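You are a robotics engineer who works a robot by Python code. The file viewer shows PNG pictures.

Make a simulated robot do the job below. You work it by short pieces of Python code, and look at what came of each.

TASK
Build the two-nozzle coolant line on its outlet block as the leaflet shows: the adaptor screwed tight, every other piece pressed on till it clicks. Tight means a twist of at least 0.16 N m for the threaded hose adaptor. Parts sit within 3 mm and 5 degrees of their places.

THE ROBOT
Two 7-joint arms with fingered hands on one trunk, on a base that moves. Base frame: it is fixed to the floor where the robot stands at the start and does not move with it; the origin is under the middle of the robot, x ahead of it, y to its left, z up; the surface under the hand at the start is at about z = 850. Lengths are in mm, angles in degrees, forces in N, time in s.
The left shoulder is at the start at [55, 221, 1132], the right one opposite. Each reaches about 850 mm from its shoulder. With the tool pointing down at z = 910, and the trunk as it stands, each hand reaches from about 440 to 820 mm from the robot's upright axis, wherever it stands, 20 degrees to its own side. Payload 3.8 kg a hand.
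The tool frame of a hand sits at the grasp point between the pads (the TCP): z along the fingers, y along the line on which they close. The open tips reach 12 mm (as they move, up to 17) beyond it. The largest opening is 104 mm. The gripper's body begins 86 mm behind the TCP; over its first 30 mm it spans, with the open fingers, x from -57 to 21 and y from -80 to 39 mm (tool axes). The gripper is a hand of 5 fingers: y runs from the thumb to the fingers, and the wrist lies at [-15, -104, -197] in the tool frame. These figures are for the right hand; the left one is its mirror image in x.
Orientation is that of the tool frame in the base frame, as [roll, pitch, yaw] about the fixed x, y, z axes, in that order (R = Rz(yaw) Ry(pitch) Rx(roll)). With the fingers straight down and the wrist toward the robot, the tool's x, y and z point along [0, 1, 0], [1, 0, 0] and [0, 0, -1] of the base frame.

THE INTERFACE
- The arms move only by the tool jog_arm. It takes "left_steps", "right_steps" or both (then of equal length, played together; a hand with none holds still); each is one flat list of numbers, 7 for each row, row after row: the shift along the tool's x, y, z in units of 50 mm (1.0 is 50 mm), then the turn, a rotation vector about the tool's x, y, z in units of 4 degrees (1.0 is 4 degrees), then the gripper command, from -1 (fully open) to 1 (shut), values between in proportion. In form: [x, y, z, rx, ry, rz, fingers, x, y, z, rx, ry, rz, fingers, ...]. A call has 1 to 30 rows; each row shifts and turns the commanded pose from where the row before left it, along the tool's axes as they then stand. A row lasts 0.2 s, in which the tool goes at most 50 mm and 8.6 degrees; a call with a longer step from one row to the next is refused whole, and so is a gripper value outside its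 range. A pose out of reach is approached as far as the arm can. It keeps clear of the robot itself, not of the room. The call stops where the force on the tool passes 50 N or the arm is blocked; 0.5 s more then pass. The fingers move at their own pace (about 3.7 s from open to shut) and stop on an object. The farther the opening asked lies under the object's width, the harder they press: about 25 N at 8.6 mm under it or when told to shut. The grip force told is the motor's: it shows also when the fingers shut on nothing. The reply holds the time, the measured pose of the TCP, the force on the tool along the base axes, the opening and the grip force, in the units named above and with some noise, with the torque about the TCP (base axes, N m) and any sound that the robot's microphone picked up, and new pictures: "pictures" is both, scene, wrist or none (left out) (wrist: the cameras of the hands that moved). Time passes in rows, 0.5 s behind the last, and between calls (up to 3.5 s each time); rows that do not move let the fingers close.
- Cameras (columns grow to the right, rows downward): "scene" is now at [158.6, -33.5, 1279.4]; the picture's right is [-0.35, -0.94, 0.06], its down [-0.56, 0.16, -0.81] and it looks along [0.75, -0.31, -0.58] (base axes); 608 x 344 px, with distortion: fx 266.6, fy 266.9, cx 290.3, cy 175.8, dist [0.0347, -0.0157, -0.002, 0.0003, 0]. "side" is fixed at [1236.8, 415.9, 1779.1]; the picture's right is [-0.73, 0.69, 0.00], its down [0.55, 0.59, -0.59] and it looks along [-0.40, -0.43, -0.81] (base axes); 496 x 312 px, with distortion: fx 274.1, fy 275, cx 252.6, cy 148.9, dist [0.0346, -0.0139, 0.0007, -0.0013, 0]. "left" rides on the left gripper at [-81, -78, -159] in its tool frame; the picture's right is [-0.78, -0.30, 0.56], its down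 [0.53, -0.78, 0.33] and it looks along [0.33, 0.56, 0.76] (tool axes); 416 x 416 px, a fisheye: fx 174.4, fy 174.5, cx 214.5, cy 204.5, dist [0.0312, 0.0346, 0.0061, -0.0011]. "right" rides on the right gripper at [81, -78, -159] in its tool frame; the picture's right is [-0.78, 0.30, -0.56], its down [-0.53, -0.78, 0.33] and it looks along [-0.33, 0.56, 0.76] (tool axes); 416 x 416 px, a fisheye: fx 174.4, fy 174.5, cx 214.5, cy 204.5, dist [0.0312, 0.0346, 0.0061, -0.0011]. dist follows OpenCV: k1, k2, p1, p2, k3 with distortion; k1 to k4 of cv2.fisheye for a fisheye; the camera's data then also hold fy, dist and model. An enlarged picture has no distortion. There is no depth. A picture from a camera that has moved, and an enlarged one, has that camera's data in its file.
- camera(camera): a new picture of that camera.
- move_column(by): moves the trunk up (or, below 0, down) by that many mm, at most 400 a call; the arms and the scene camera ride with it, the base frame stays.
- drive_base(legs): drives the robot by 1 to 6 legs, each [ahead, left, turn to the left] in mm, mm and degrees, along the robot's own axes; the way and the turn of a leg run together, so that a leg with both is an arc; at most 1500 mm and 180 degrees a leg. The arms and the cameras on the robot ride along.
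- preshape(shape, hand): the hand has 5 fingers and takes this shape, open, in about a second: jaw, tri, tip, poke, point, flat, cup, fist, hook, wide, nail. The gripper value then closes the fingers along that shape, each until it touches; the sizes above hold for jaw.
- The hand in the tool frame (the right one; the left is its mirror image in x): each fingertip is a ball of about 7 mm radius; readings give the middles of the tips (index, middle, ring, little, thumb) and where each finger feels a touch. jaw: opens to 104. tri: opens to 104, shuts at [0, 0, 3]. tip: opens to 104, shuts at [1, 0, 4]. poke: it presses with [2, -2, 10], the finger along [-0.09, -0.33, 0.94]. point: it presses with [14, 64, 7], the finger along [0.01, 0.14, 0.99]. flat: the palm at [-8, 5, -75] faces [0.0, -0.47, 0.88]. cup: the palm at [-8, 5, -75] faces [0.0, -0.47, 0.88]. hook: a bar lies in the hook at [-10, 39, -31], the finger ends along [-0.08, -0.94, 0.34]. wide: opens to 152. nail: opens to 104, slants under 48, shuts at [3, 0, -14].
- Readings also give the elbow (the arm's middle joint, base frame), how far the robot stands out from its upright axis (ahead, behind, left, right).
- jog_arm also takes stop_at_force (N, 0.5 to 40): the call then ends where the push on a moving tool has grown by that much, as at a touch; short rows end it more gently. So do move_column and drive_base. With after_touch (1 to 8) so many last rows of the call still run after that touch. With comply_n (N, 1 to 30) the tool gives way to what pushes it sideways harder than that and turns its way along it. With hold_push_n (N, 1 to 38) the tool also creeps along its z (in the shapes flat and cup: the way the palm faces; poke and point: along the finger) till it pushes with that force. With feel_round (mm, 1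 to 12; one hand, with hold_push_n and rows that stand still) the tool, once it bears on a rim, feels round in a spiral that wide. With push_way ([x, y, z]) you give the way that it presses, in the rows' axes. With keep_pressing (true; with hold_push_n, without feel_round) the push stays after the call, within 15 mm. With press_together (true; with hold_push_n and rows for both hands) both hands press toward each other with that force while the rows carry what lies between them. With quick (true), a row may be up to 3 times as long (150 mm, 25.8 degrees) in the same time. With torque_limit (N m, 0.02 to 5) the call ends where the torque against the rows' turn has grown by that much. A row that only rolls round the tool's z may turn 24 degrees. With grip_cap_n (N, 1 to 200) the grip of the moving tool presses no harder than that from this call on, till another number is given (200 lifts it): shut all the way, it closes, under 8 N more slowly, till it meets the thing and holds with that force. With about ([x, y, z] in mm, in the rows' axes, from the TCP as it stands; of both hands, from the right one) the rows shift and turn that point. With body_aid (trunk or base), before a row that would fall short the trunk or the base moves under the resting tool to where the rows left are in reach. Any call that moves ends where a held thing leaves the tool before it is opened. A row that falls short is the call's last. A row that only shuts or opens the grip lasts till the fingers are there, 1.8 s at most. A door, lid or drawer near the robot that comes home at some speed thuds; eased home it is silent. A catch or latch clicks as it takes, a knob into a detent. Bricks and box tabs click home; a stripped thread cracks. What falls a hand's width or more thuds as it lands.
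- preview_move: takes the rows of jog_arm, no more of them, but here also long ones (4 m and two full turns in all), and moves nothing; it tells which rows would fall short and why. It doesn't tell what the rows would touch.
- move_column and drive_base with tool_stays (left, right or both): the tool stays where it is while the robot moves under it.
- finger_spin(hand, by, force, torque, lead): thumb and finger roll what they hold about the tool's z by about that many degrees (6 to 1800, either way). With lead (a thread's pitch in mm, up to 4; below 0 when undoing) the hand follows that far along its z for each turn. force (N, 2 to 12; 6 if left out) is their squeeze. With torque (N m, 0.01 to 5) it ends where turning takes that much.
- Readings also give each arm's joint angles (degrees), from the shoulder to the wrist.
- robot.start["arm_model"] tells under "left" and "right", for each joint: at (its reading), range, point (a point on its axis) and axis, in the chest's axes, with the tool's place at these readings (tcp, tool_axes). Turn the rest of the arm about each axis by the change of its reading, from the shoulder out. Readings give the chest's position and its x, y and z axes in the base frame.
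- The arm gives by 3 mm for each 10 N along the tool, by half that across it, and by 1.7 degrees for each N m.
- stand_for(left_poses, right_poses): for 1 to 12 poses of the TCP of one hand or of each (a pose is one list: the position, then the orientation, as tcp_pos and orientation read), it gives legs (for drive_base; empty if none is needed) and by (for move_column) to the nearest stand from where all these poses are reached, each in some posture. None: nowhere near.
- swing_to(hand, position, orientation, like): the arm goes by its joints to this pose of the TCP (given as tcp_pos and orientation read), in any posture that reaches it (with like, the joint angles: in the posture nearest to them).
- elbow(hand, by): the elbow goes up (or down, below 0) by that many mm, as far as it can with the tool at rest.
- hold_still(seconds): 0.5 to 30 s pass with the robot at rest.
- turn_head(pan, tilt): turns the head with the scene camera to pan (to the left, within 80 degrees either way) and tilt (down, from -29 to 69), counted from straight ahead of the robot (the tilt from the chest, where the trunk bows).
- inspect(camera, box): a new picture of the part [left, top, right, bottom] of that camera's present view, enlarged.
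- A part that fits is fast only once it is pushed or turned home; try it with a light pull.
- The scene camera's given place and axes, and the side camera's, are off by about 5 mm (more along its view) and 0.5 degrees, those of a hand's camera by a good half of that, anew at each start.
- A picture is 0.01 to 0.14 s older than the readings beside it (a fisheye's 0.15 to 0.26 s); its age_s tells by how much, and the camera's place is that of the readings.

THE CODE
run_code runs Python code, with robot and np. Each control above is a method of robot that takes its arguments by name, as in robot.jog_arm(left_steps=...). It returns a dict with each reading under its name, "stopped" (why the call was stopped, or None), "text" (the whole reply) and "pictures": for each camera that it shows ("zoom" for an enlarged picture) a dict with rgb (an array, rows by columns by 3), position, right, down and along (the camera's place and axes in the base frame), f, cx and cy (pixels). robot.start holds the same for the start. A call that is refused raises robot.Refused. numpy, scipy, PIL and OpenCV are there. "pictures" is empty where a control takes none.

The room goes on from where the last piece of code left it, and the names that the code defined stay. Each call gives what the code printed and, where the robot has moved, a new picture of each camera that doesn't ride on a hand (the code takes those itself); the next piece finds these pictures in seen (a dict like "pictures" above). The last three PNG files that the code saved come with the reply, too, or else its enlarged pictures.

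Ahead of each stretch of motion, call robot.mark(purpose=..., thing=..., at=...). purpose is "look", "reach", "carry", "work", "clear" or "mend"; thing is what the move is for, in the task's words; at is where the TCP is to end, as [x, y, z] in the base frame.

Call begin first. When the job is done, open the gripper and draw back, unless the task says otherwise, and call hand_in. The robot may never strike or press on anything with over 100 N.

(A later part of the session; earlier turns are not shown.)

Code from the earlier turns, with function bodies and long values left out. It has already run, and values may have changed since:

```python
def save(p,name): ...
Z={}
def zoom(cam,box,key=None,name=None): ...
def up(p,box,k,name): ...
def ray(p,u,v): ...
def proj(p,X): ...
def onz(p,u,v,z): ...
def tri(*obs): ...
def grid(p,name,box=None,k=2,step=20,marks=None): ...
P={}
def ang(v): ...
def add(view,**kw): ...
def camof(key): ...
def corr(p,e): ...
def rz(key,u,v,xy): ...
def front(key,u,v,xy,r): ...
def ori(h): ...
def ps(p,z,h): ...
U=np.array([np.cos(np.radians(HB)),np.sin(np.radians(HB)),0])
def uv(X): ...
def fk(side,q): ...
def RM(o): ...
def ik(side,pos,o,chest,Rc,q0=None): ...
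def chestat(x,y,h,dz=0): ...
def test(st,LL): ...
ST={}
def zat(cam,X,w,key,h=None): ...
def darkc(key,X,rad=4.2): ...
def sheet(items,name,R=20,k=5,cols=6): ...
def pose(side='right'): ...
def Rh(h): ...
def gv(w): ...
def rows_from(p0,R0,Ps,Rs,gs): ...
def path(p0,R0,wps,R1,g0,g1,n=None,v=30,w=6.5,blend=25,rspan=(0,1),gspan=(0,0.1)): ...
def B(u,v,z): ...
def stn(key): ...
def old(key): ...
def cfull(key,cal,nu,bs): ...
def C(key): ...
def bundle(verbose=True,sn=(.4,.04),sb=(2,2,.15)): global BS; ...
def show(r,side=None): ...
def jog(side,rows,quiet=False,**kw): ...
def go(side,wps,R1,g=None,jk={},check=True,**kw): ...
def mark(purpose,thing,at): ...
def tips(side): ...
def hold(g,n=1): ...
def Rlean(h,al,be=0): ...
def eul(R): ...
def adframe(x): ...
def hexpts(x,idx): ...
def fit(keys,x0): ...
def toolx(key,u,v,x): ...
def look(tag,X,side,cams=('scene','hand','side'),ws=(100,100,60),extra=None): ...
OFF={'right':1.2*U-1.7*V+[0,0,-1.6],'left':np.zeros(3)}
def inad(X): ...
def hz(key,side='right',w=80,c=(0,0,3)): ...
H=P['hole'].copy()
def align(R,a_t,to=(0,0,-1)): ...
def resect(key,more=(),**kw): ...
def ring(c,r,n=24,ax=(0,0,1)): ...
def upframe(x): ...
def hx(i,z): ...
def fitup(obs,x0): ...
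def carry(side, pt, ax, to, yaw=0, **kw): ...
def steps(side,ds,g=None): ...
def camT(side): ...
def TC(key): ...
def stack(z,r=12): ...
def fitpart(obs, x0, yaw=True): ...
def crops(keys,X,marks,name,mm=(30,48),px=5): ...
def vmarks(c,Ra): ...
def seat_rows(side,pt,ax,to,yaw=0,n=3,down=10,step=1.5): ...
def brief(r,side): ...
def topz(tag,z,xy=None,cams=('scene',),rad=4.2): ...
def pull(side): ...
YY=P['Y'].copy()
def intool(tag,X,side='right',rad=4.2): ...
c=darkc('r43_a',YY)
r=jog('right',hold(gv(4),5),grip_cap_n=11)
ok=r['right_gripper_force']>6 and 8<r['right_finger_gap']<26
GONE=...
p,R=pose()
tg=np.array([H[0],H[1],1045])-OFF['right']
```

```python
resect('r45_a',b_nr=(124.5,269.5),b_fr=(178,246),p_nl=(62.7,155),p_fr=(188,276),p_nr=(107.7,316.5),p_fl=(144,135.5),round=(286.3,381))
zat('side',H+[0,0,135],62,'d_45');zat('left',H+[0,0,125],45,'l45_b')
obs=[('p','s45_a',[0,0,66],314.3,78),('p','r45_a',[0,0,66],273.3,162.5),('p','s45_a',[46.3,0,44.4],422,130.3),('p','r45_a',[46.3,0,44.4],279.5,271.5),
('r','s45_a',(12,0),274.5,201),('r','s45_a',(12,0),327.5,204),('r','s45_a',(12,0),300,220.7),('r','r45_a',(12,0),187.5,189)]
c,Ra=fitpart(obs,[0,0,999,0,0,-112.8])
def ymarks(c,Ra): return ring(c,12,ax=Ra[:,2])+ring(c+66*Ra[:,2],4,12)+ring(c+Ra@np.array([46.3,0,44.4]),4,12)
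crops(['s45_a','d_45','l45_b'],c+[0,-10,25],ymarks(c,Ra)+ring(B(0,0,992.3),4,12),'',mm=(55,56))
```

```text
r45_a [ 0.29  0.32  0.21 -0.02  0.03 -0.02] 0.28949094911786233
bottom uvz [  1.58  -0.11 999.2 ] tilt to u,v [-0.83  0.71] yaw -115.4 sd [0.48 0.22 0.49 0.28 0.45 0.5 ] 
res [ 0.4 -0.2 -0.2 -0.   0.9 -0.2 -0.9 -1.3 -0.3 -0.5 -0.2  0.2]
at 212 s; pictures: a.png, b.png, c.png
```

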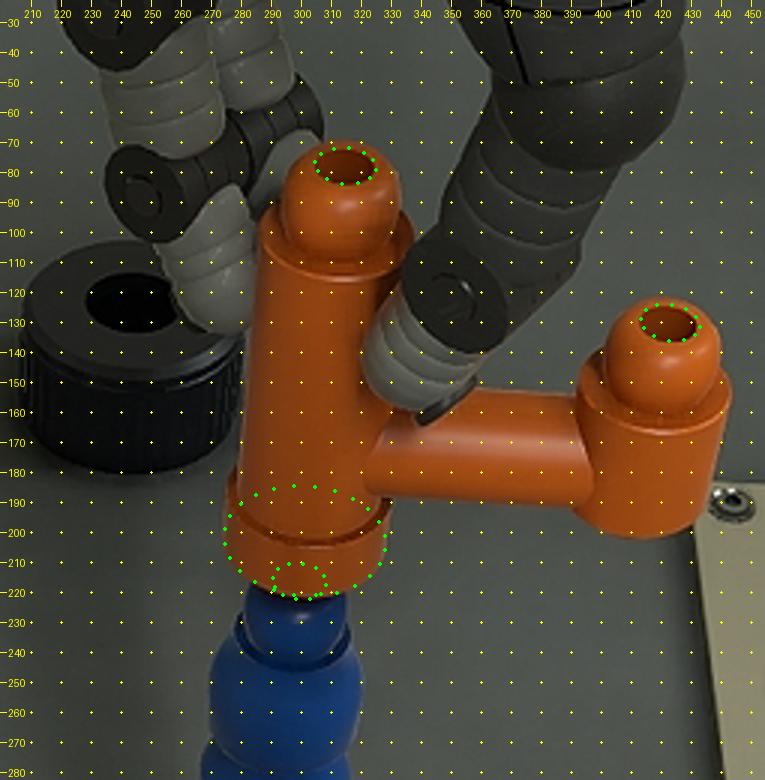

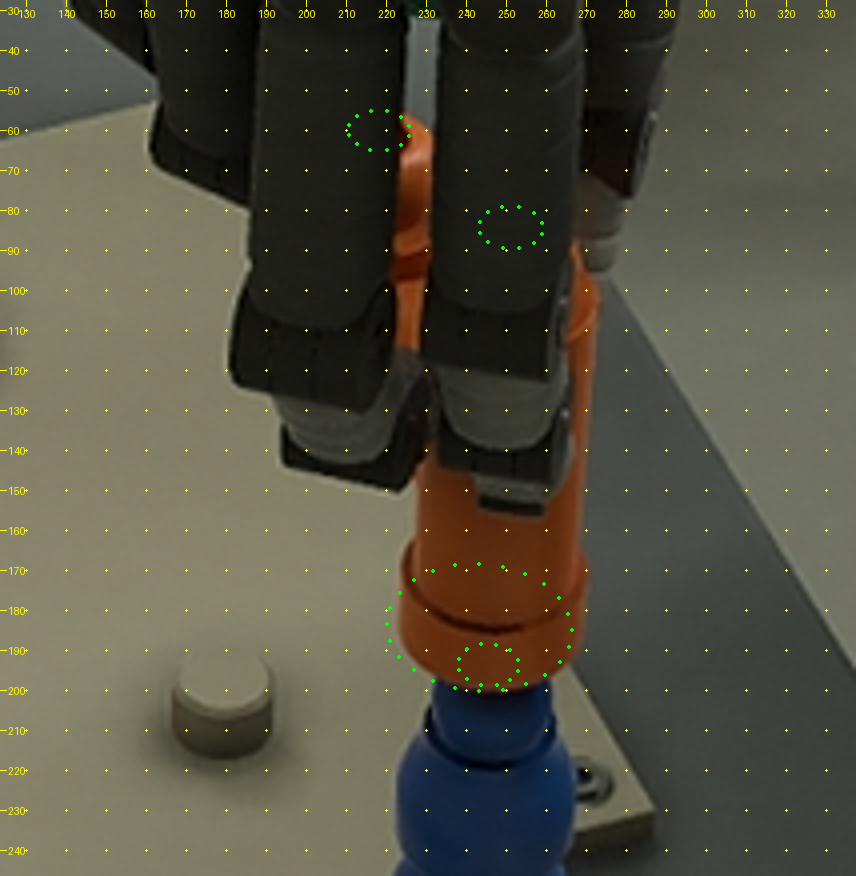

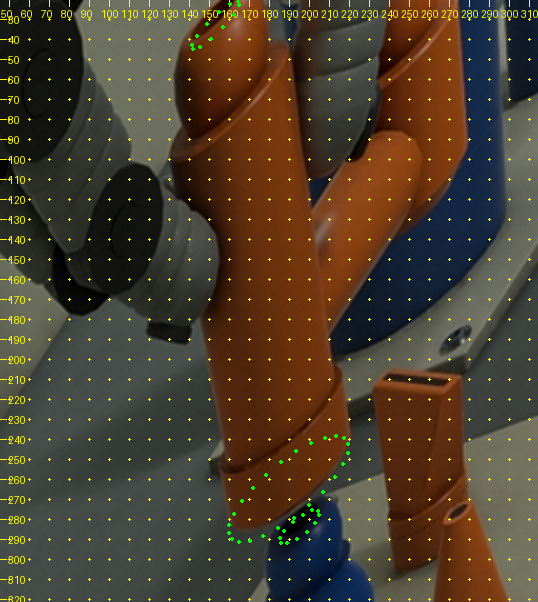

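```python
obs+=[('r','d_45',(12,0),222,184),('r','d_45',(12,0),268.3,184),('r','d_45',(12,0),245,200.3),('c','d_45',10.5,227,160),('c','d_45',10.5,267.5,160),('c','d_45',10.5,271.7,108)]
c,Ra=fitpart(obs,[0,0,999,0,0,-112.8])
dy=-112.8-ang(Ra[:,0]);print(dy)
mark('work','Y piece',[H[0],H[1],1031])
r=jog('right',seat_rows('right',c,Ra[:,2],B(0,0.2,993),yaw=dy,down=18),stop_at_force=7,grip_cap_n=14)
if 'snap' in r['text']: pull('right')
look(46,H+[0,0,125],'right',cams=('scene','hand','side'),ws=(160,150,62),extra=stack(981.5,12)+[B(0,0,1047.5),B(0,-46.3,1026)])
```

```text
bottom uvz [  0.79   0.09 999.7 ] tilt to u,v [-0.64  0.59] yaw -115.1 sd [0.2  0.19 0.25 0.24 0.36 0.48] 
res [ 0.4 -0.4 -0.5 -0.1  0.9 -0.5 -1.  -1.1 -0.7 -0.2 -0.6 -0.8 -0.1  0.3  0.8 -0.8  0.3  0.1]
2.268875492009343
t: 215.6
right_tcp_pos: [601.2, -167.8, 1031.6]
right_orientation: [179.7, -0.9, 114.5]
right_ft_force: [0.1, -1.0, 1.6]
right_wrist_torque: [-0.02, 0.01, 0.0]
right_finger_gap: 13.8
right_gripper_force: 14.4
right_fingertips: [[8.5, 13.3, 3.5], [-8.3, 12.4, 3.3], [-24.8, -4.4, -65.7], [-36.9, -6.4, -70.9], [1.1, -15.2, 3.3]]
right_touch: [[6.1, 9.2, 4.4], [-5.5, 7.3, 3.6], -, -, [0.3, -10.3, 2.9]]
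right_joint angles: [88.6, 60.6, -72.5, 122.7, 75.9, -67.7, 29.4]
right_elbow: [293.3, -462.2, 1164.9]
right joints allow a turn about the tool's z of: [170.0, -190.0]
chest position: [168.4, 30.0, 1180.8]
heard: snap
stopped in row 14 (right hand): the force on the tool changed by as much as was asked; the commanded pose now lies on the row's line, as far along as the tool got
STOPPED stopped in row 14 (right hand): the force on the tool changed by as much as was asked; the commanded pose now lies on the row's line, as far along as the tool got
{'tcp_pos': [601.5, -168.1, 1032.0], 'ft_force': [-1.8, -0.2, -0.2], 'gripper_force': 13.5, 'stopped': "stopped in row 6 (right hand): the force on the tool changed by as much as was asked; the commanded pose now lies on the row's line, as far along as the tool got"}
at 217 s; pictures: scene, side, a.png, b.png, c.png
```

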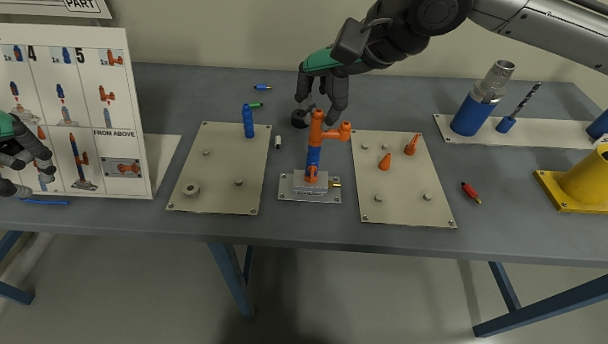

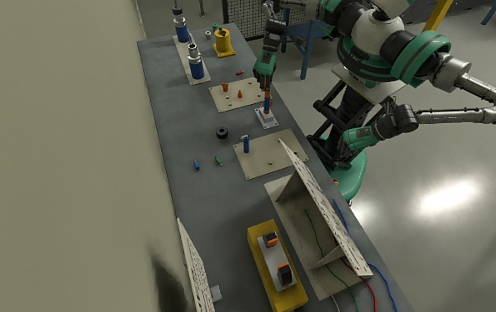

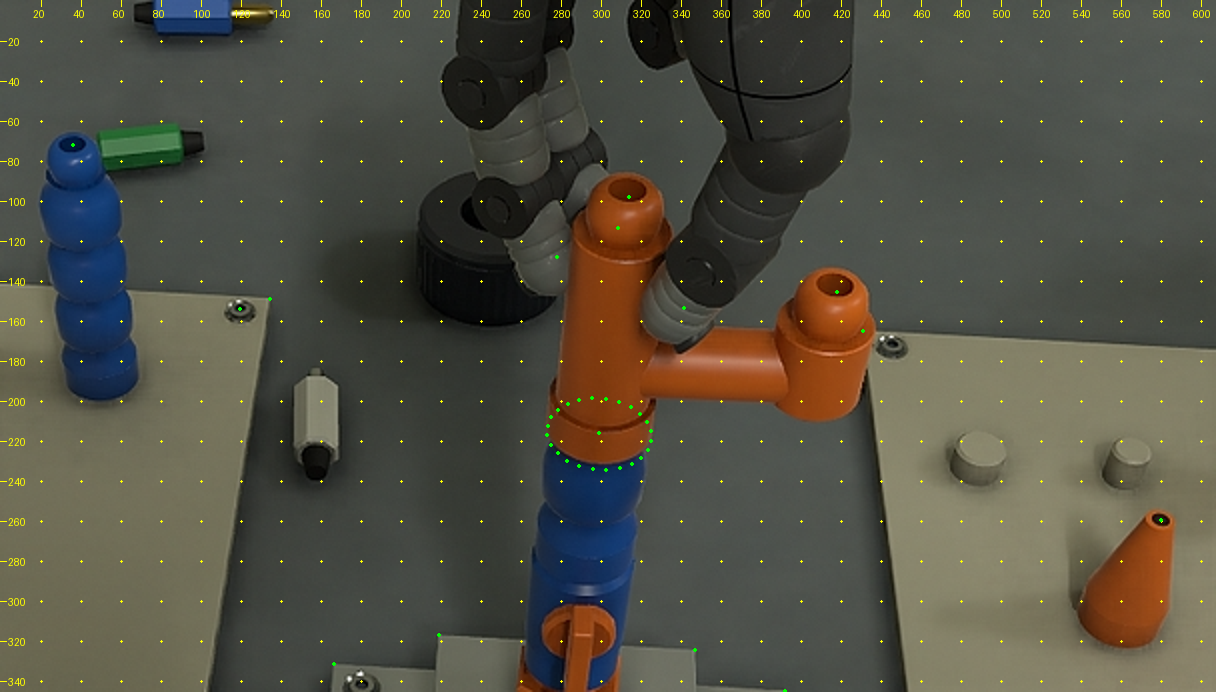

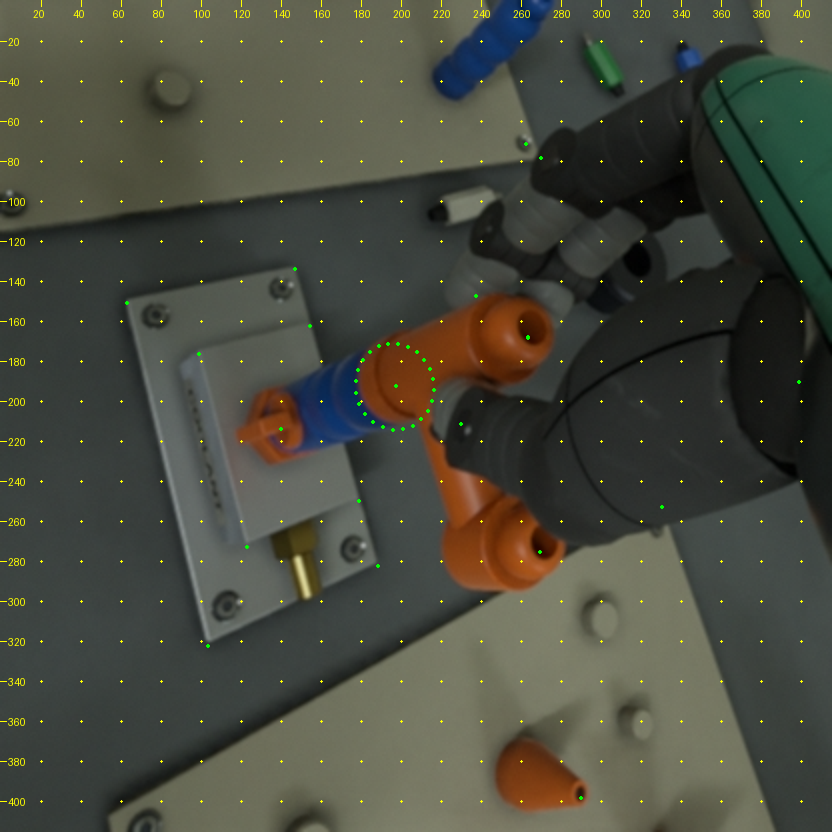

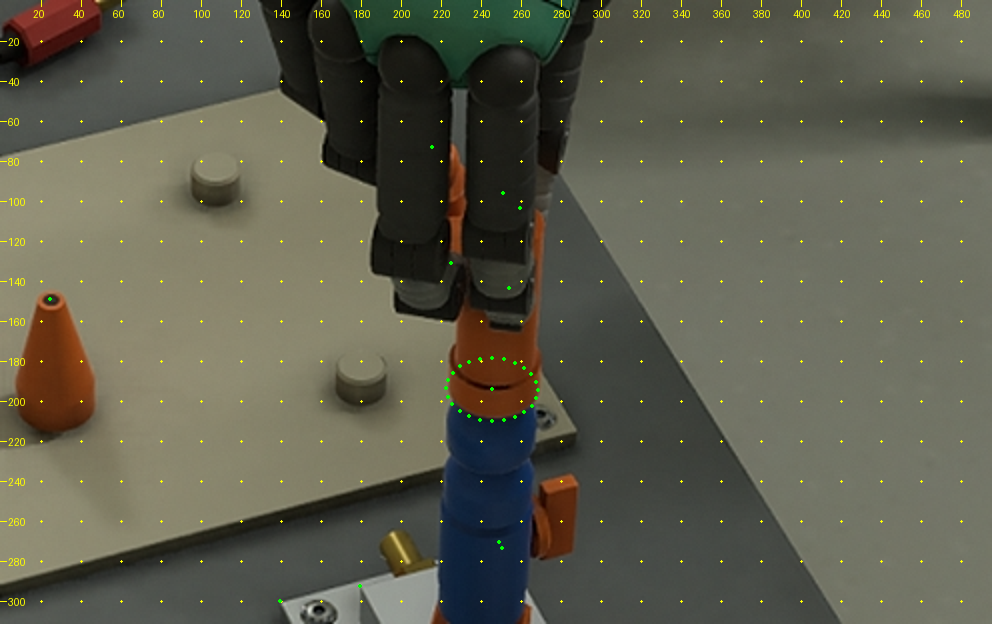

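```python
FL=P['flat'].copy()
mark('reach','flat nozzle',[FL[0],FL[1],871])
jog('right',hold(gv(38),2),quiet=True)
p,R=pose();OFF['right']=np.array([0,0,-2.6])
go('right',[[p[0],p[1],1098],B(75,-150,1098),[FL[0],FL[1],1000],np.array([FL[0],FL[1],915])-OFF['right']],Rh(-11),g=gv(52),gspan=(.25,.5),blend=34,rspan=(.2,.85))
look(47,FL+[0,0,-10],'right',cams=('scene','hand','side'),ws=(110,120,50))
```

```text
t: 223.4
right_tcp_pos: [623.1, -427.5, 918.3]
right_orientation: [180.0, 0.0, 79.0]
right_ft_force: [0.5, 0.1, 0.1]
right_wrist_torque: [-0.03, 0.01, 0.04]
right_finger_gap: 51.3
right_gripper_force: 0.1
right_fingertips: [[9.0, 32.4, 4.2], [-8.8, 33.1, 4.3], [-25.0, -6.5, -55.4], [-35.5, -9.1, -60.8], [-0.1, -33.6, 2.7]]
right_joint angles: [73.5, 79.3, -75.1, 105.9, 63.2, -52.1, 35.8]
right_elbow: [199.2, -483.7, 1152.0]
right joints allow a turn about the tool's z of: [160.0, -170.0]
chest position: [168.4, 30.3, 1182.1]
at 223 s; pictures: scene, side, a.png, b.png, c.png
```

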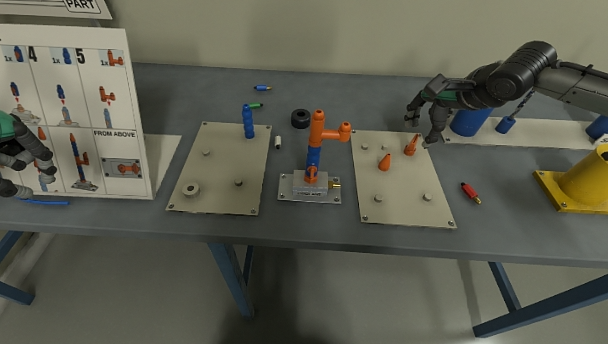

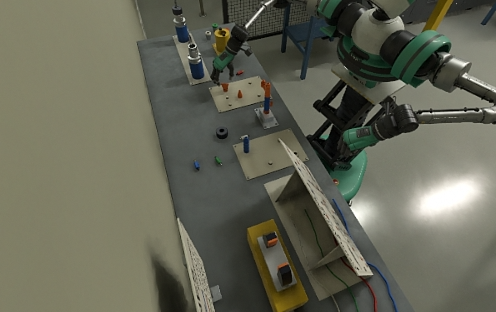

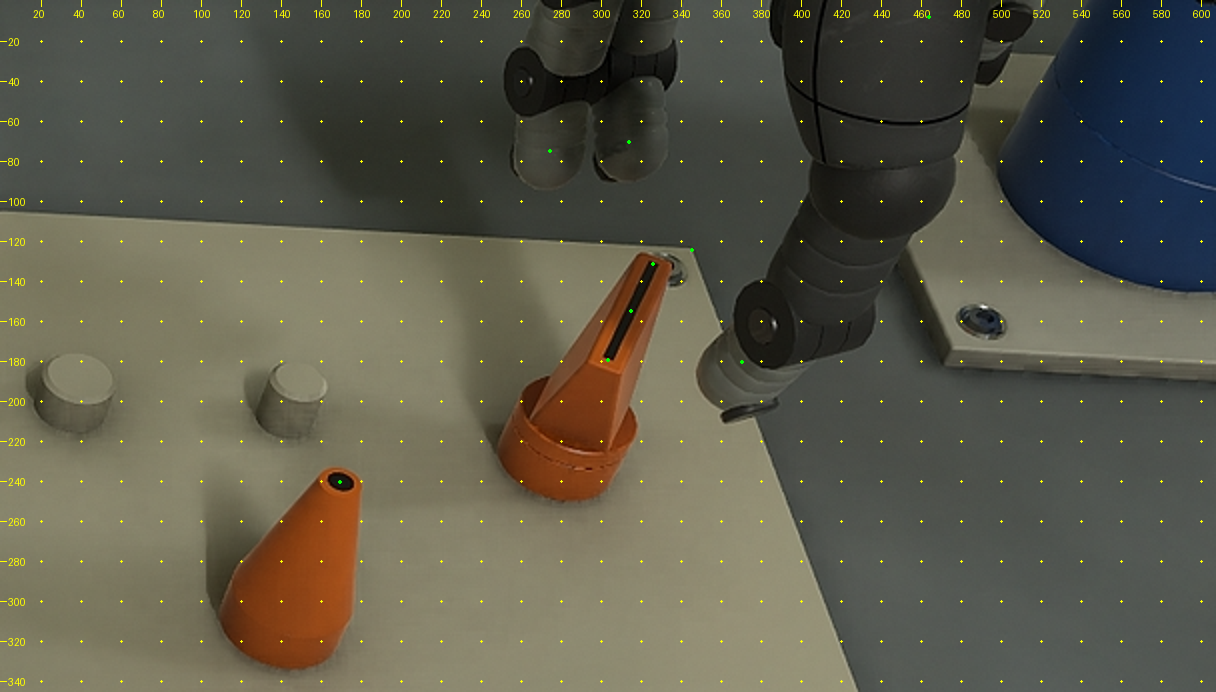

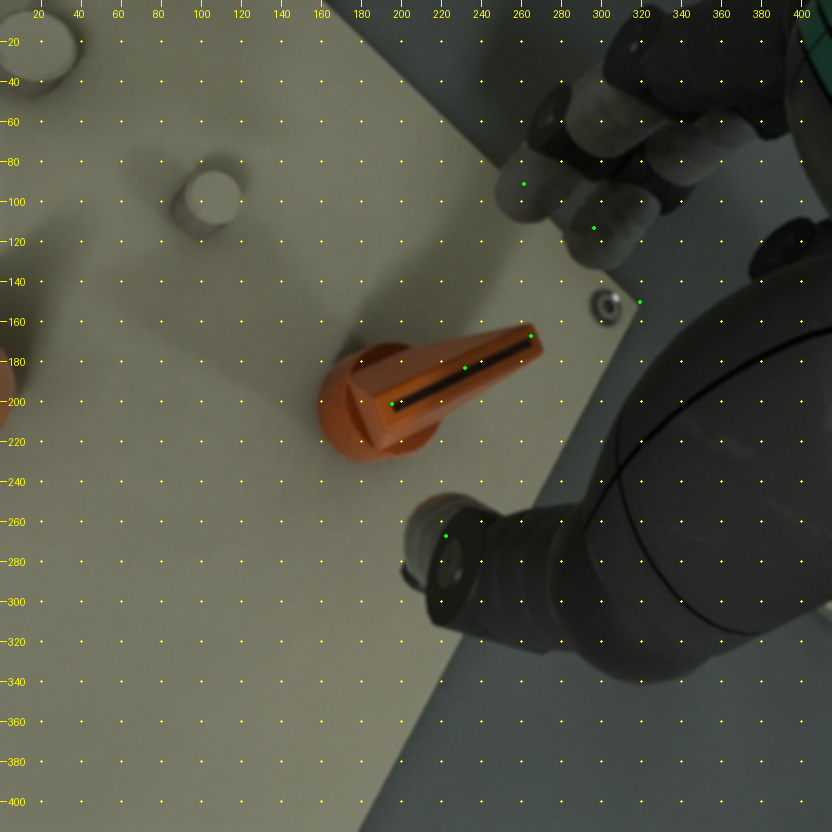

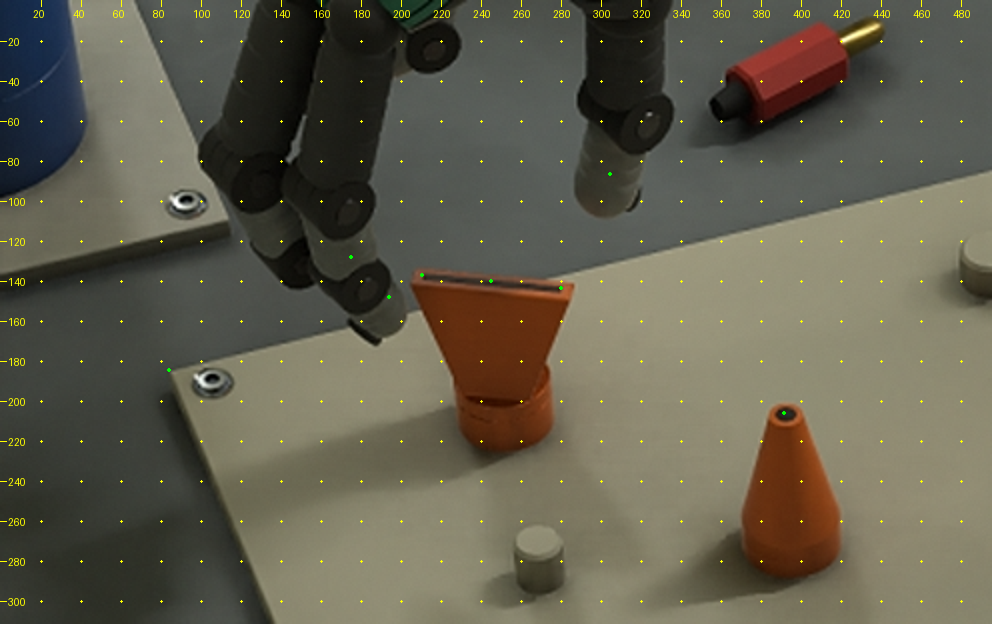

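```python
def tiperr(side,keys,**o):
    tp=tips(side);E=[]
    for nm,cs in o.items():
        i={'index':0,'middle':1,'thumb':4}[nm];X,res=tri(*[(C(k),*c) for k,c in zip(keys,cs) if c]);print(nm,uv(X)-uv(tp[i]),np.array(res));E.append(X-tp[i])
    return np.mean(E,0)
E=tiperr('right',('s47_a','d_47'),index=[(274,77),(189,153.5)],thumb=[(368,186),(301,93)])
p,R=pose();zt=R.T@(FL-p-E);print('by tips',zt,'by hand camera',(onz(TC('r47_a'),196.5,203,zt[2])+onz(TC('r47_a'),264.5,170,zt[2]))/2)
zat('scene',B(0,-22,1035),100,'s47_y');zat('side',B(0,-22,1035),45,'d_47y')
TY={}
for nm,X in (('main',B(0,0,1049.5)),('branch',B(0,-46.3,1028))):
    c1,c2=darkc('s47_y',X),darkc('d_47y',X);print(c1,c2)
    if c1 and c2: TY[nm],res=tri((C('s47_y'),*c1),(C('d_47y'),*c2));print(nm,uv(TY[nm]),res)
if len(TY)==2: print(ang(TY['branch']-TY['main']))
grid(Z['s47_y'],'a.png');grid(Z['d_47y'],'b.png')
```

```text
index [ 2.48 -1.33 -3.29] [0.28 0.28]
thumb [ 1.78 -1.28 -4.53] [0.02 0.02]
by tips [ 0.95 -1.15 16.98] by hand camera [-0.11 -0.7  16.98]
(np.float64(226.1275167785235), np.float64(124.89261744966443)) (np.float64(274.2401746724891), np.float64(165.2882096069869))
main [  -0.66    0.24 1048.55] [0.49824356147666526, 0.49824356147628873]
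(np.float64(391.8313817330211), np.float64(200.72599531615924)) (np.float64(222.30588235294118), np.float64(135.4294117647059))
branch [   0.35  -46.04 1026.32] [0.49045532295920524, 0.4904553229593903]
-111.55076360933188
at 223 s; pictures: a.png, b.png
```

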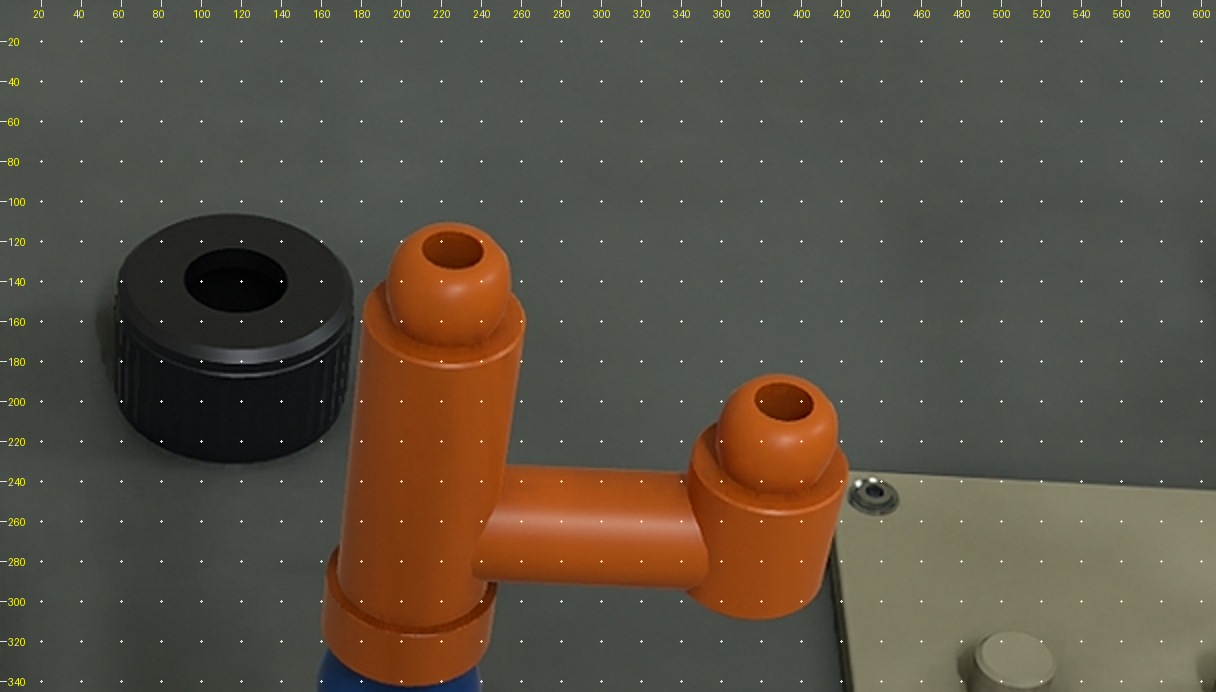

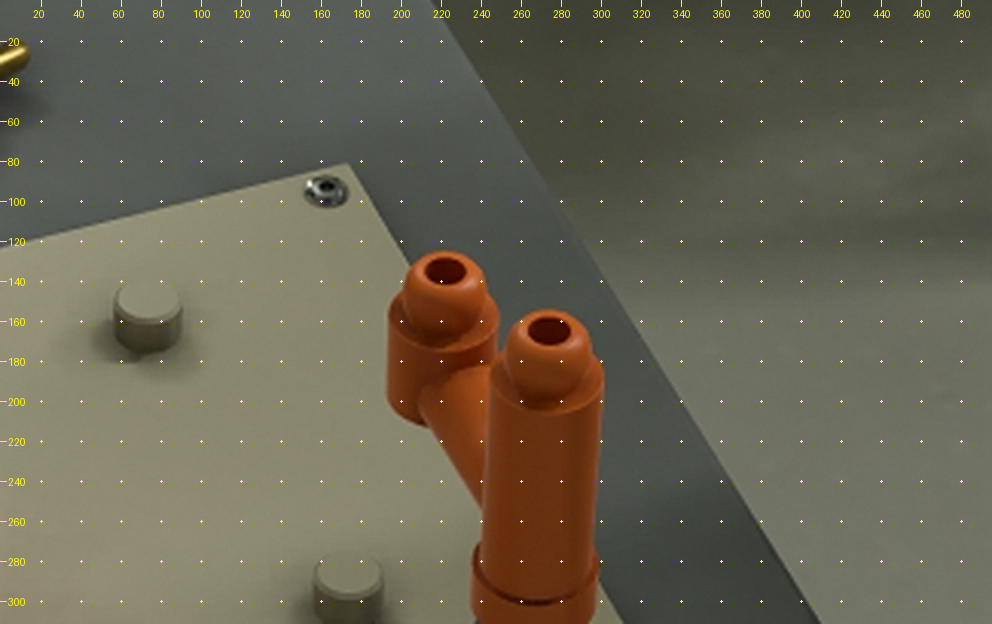

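```python
p,R=pose()
go('right',[p+R@np.array([0.4,-0.9,46.0])],Rh(-11),g=gv(38),gspan=(.4,.7),n=7,jk=dict(stop_at_force=4))
look(48,FL+[0,0,-25],'right',cams=('scene','hand','side'),ws=(110,110,45))
```

```text
t: 225.8
right_tcp_pos: [623.0, -426.4, 872.1]
right_orientation: [180.0, -0.1, 79.0]
right_ft_force: [0.7, -0.4, 0.0]
right_wrist_torque: [0.0, 0.04, 0.03]
right_finger_gap: 36.2
right_gripper_force: 0.1
right_fingertips: [[8.7, 26.3, 4.1], [-9.2, 25.7, 3.5], [-25.0, -6.5, -55.4], [-36.9, -8.1, -61.6], [-0.1, -27.1, 3.9]]
right_joint angles: [68.9, 77.7, -77.1, 104.0, 58.3, -46.6, 38.8]
right_elbow: [200.8, -482.9, 1144.2]
right joints allow a turn about the tool's z of: [160.0, -140.0]
chest position: [168.5, 30.2, 1182.1]
at 226 s; pictures: scene, side, a.png, b.png, c.png
```

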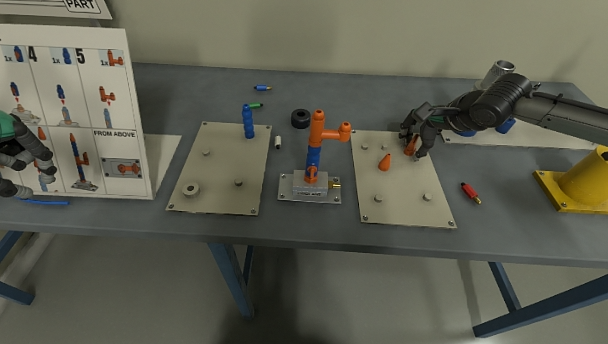

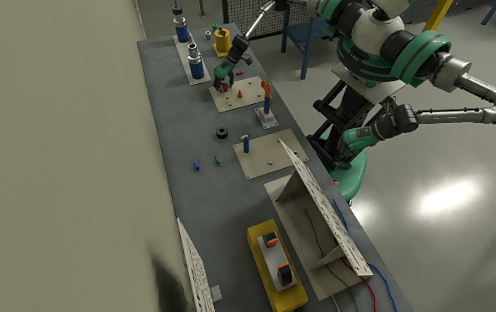

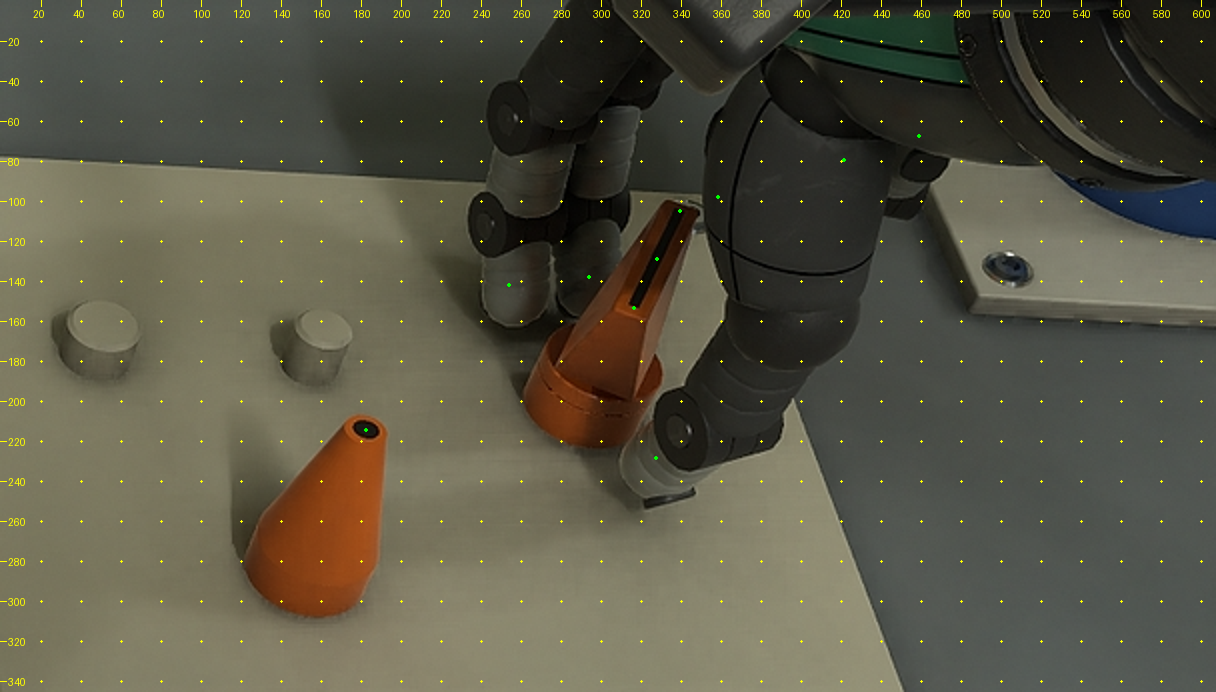

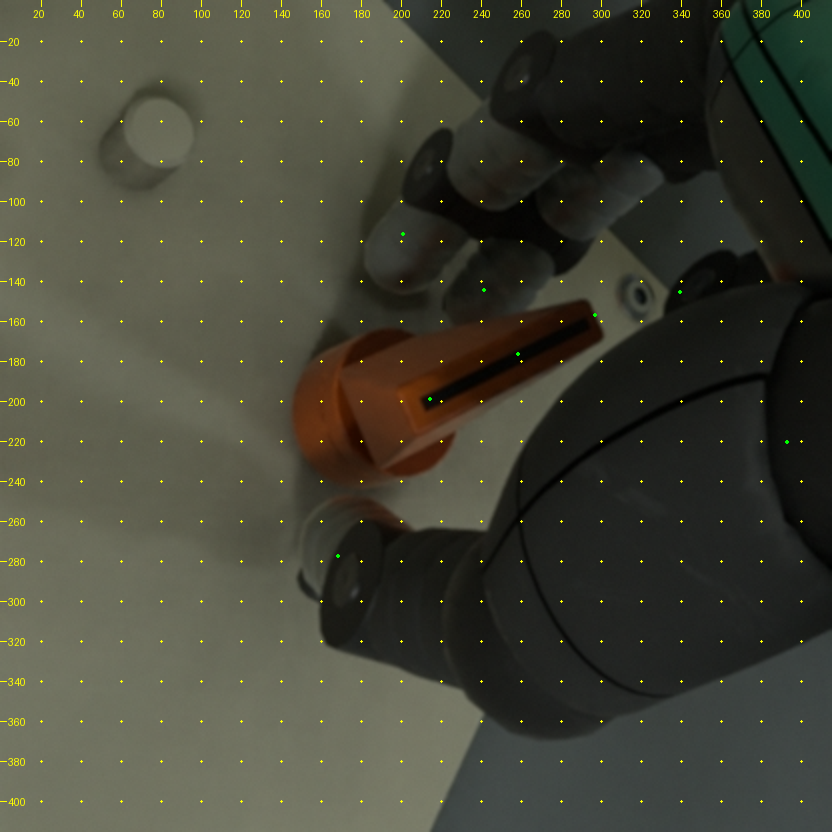

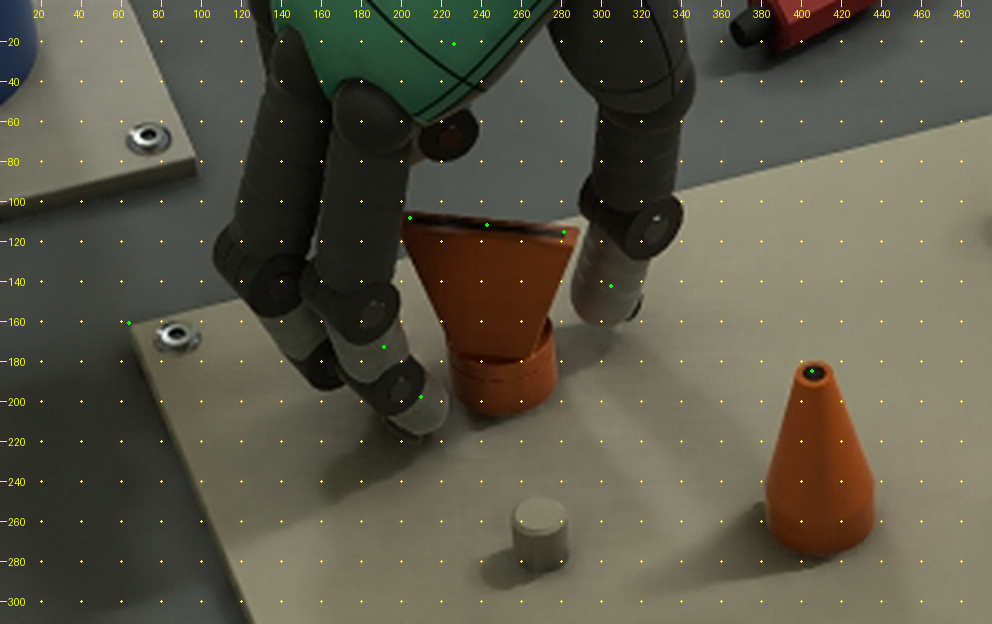

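```python
E=tiperr('right',('s48_a','d_48'),index=[(257.5,145),(209.7,201.5)],thumb=[(329,231),(301.7,144)])
p,R=pose();zt=R.T@(FL-p-E);hc=(onz(TC('r48_a'),211,201,zt[2])+onz(TC('r48_a'),293,161,zt[2]))/2;print('by tips',zt,'by hand camera',hc)
d=np.array([*np.clip((zt[:2]+hc[:2])/2,-1.2,1.2),np.clip(zt[2]+44.8-15.3,0,2)]);print(d)
r=jog('right',list(d/50)+[0,0,0,gv(34)]+hold(gv(6),5),grip_cap_n=10)
ok=r['right_gripper_force']>6 and 12<r['right_finger_gap']<26
if ok:
    mark('carry','flat nozzle',B(0,-46,1034));p,R=pose();GONE|={'flat','flat_far','flat_near'}
    go('right',[p+[0,0,16]],R,n=5)
look(49,FL+[0,0,-10],'right',cams=('scene','hand','side'),ws=(110,110,45),extra=[P['flat_far']+[0,0,16],P['flat_near']+[0,0,16]]+ring(FL+[0,0,16-44],12))
```

```text
index [ 0.24 -1.82 -2.68] [0.81 0.81]
thumb [ 1.1  -1.97 -2.36] [0.18 0.18]
by tips [  0.22   0.7  -27.83] by hand camera [ -0.26   0.28 -27.83]
[-0.02  0.49  1.67]
t: 227.9
right_tcp_pos: [623.4, -426.0, 870.3]
right_orientation: [180.0, 0.0, 79.0]
right_ft_force: [0.1, 0.2, 0.4]
right_mean force: [0.05, 0.27, -0.15]
right_wrist_torque: [-0.02, 0.01, 0.04]
right_finger_gap: 20.2
right_gripper_force: 10.1
right_fingertips: [[8.5, 17.4, 2.9], [-8.3, 15.0, 2.9], [-25.0, -6.2, -63.3], [-36.4, -7.0, -69.1], [0.1, -14.7, 2.5]]
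right_touch: [[5.7, 13.9, 2.9], [-6.6, 12.3, 3.7], -, -, [-1.3, -9.6, 1.7]]
right_joint angles: [68.7, 77.5, -77.2, 103.8, 58.1, -46.4, 38.9]
right_elbow: [202.3, -486.4, 1141.1]
right joints allow a turn about the tool's z of: [160.0, -140.0]
chest position: [168.5, 30.2, 1182.1]
t: 229.2
right_tcp_pos: [623.5, -426.3, 886.3]
right_orientation: [180.0, 0.0, 79.0]
right_ft_force: [-0.2, -0.1, -0.6]
right_wrist_torque: [0.02, -0.04, -0.01]
right_finger_gap: 20.2
right_gripper_force: 9.6
right_fingertips: [[8.5, 17.4, 2.9], [-8.3, 15.0, 2.9], [-24.7, -5.0, -64.7], [-37.1, -5.3, -70.6], [0.1, -14.7, 2.5]]
right_touch: [[6.6, 13.6, 2.6], [-7.0, 12.3, 3.0], -, -, [-1.6, -9.7, 2.0]]
right_joint angles: [69.8, 78.1, -76.0, 104.6, 59.7, -48.3, 37.8]
right_elbow: [200.1, -489.6, 1144.0]
right joints allow a turn about the tool's z of: [160.0, -170.0]
chest position: [168.5, 30.3, 1182.1]
at 229 s; pictures: scene, side, a.png, b.png, c.png
```

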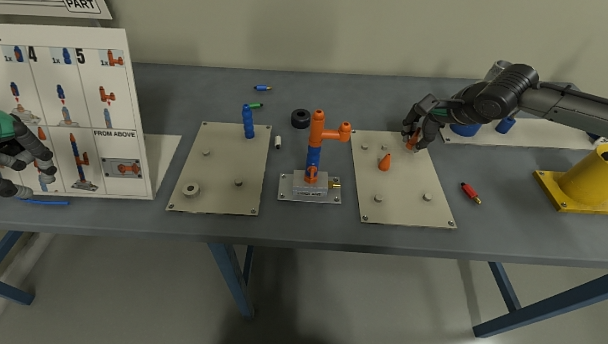

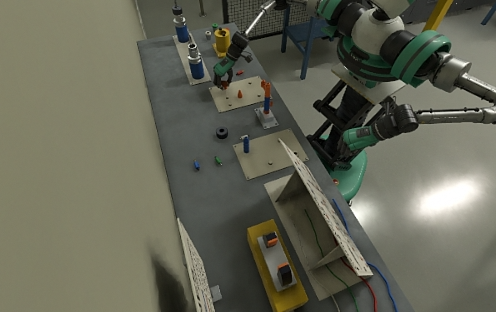

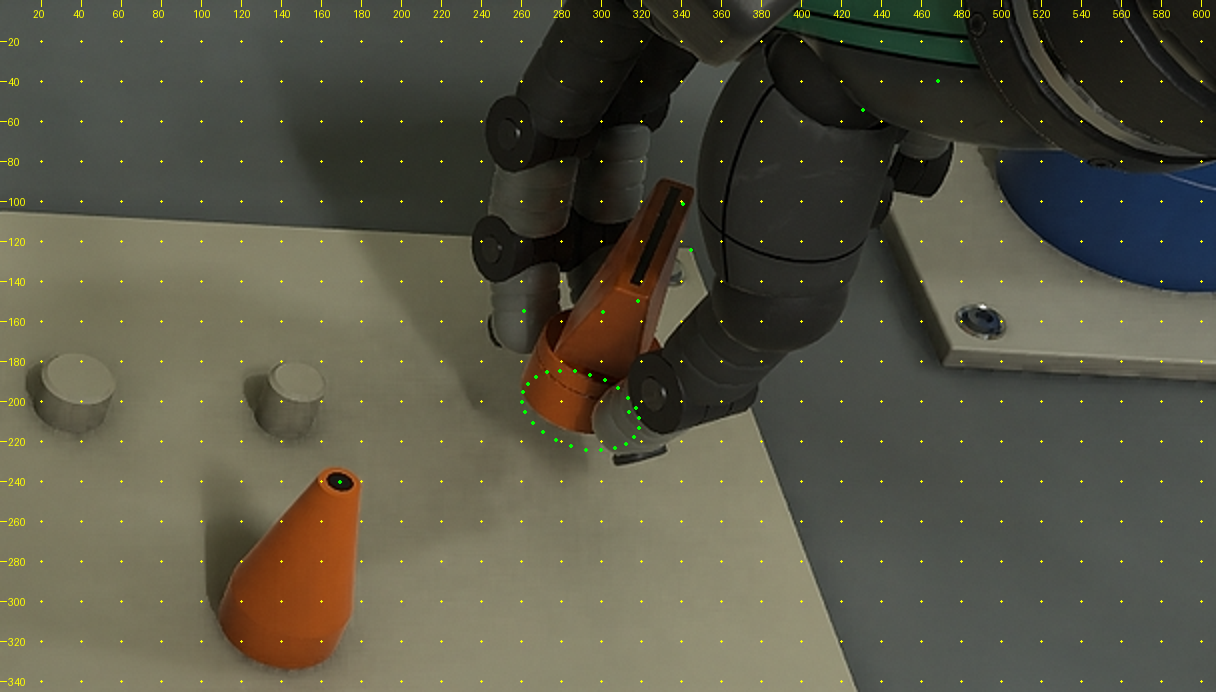

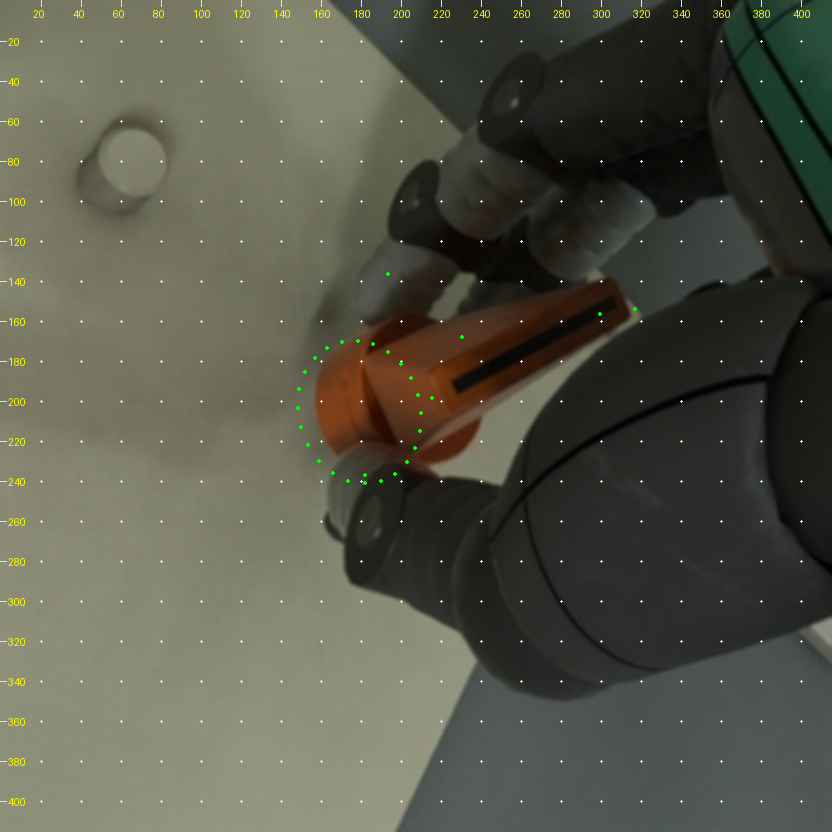

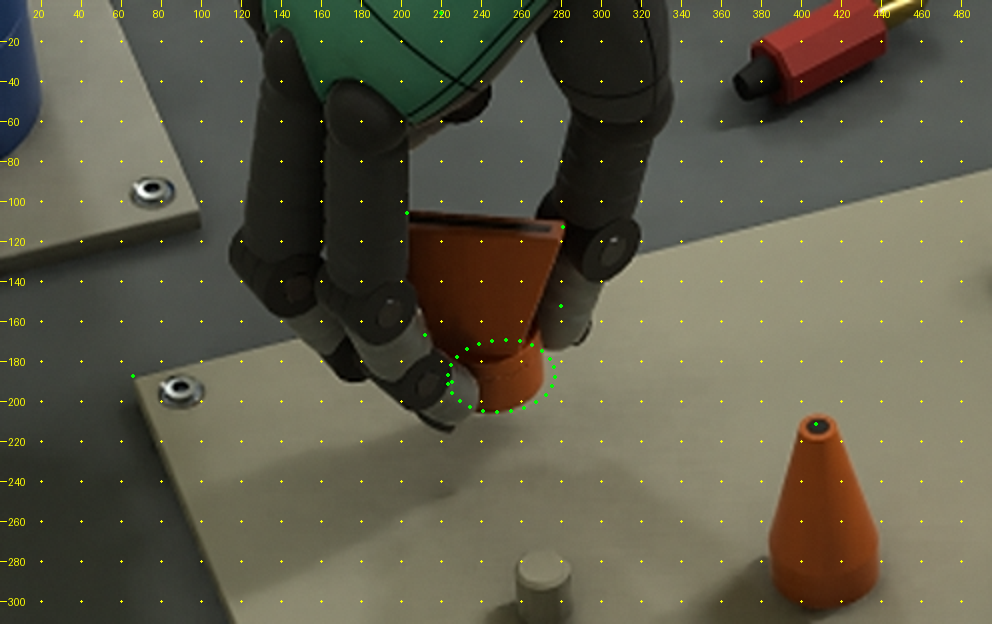

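```python
p,R=pose();OFF['right']=np.array([0,0,-2.2]);R1=Rh(17)
BR=TY['branch'].copy()
tg=np.array([BR[0],BR[1],1048])-OFF['right']-R1@np.array([0,2.5,0])
go('right',[[p[0],p[1],960],B(30,-105,1075),[tg[0],tg[1],1075],tg],R1,v=24,blend=40,rspan=(.15,.8))
look(50,BR+[0,0,20],'right',cams=('scene','hand','side'),ws=(140,150,55),extra=ring(BR+[0,0,7],12)+[BR+[0,0,51]+s*17.2*U for s in(1,-1)])
```

```text
t: 233.6
right_tcp_pos: [583.1, -210.2, 1050.3]
right_orientation: [-179.8, 0.1, 106.9]
right_ft_force: [-0.1, -0.2, -0.2]
right_wrist_torque: [-0.03, -0.01, 0.02]
right_finger_gap: 20.4
right_gripper_force: 10.1
right_fingertips: [[8.0, 16.7, 3.1], [-7.7, 16.1, 2.9], [-25.5, -4.3, -65.9], [-37.1, -5.3, -70.6], [0.1, -14.7, 2.5]]
right_touch: [[6.5, 12.0, 3.1], [-6.2, 11.8, 3.1], -, -, [-0.8, -10.2, 1.9]]
right_joint angles: [89.4, 68.2, -69.3, 126.9, 76.8, -71.7, 33.1]
right_elbow: [256.2, -475.9, 1173.2]
right joints allow a turn about the tool's z of: [160.0, -190.0]
chest position: [168.2, 30.5, 1180.8]
at 234 s; pictures: scene, side, a.png, b.png, c.png
```

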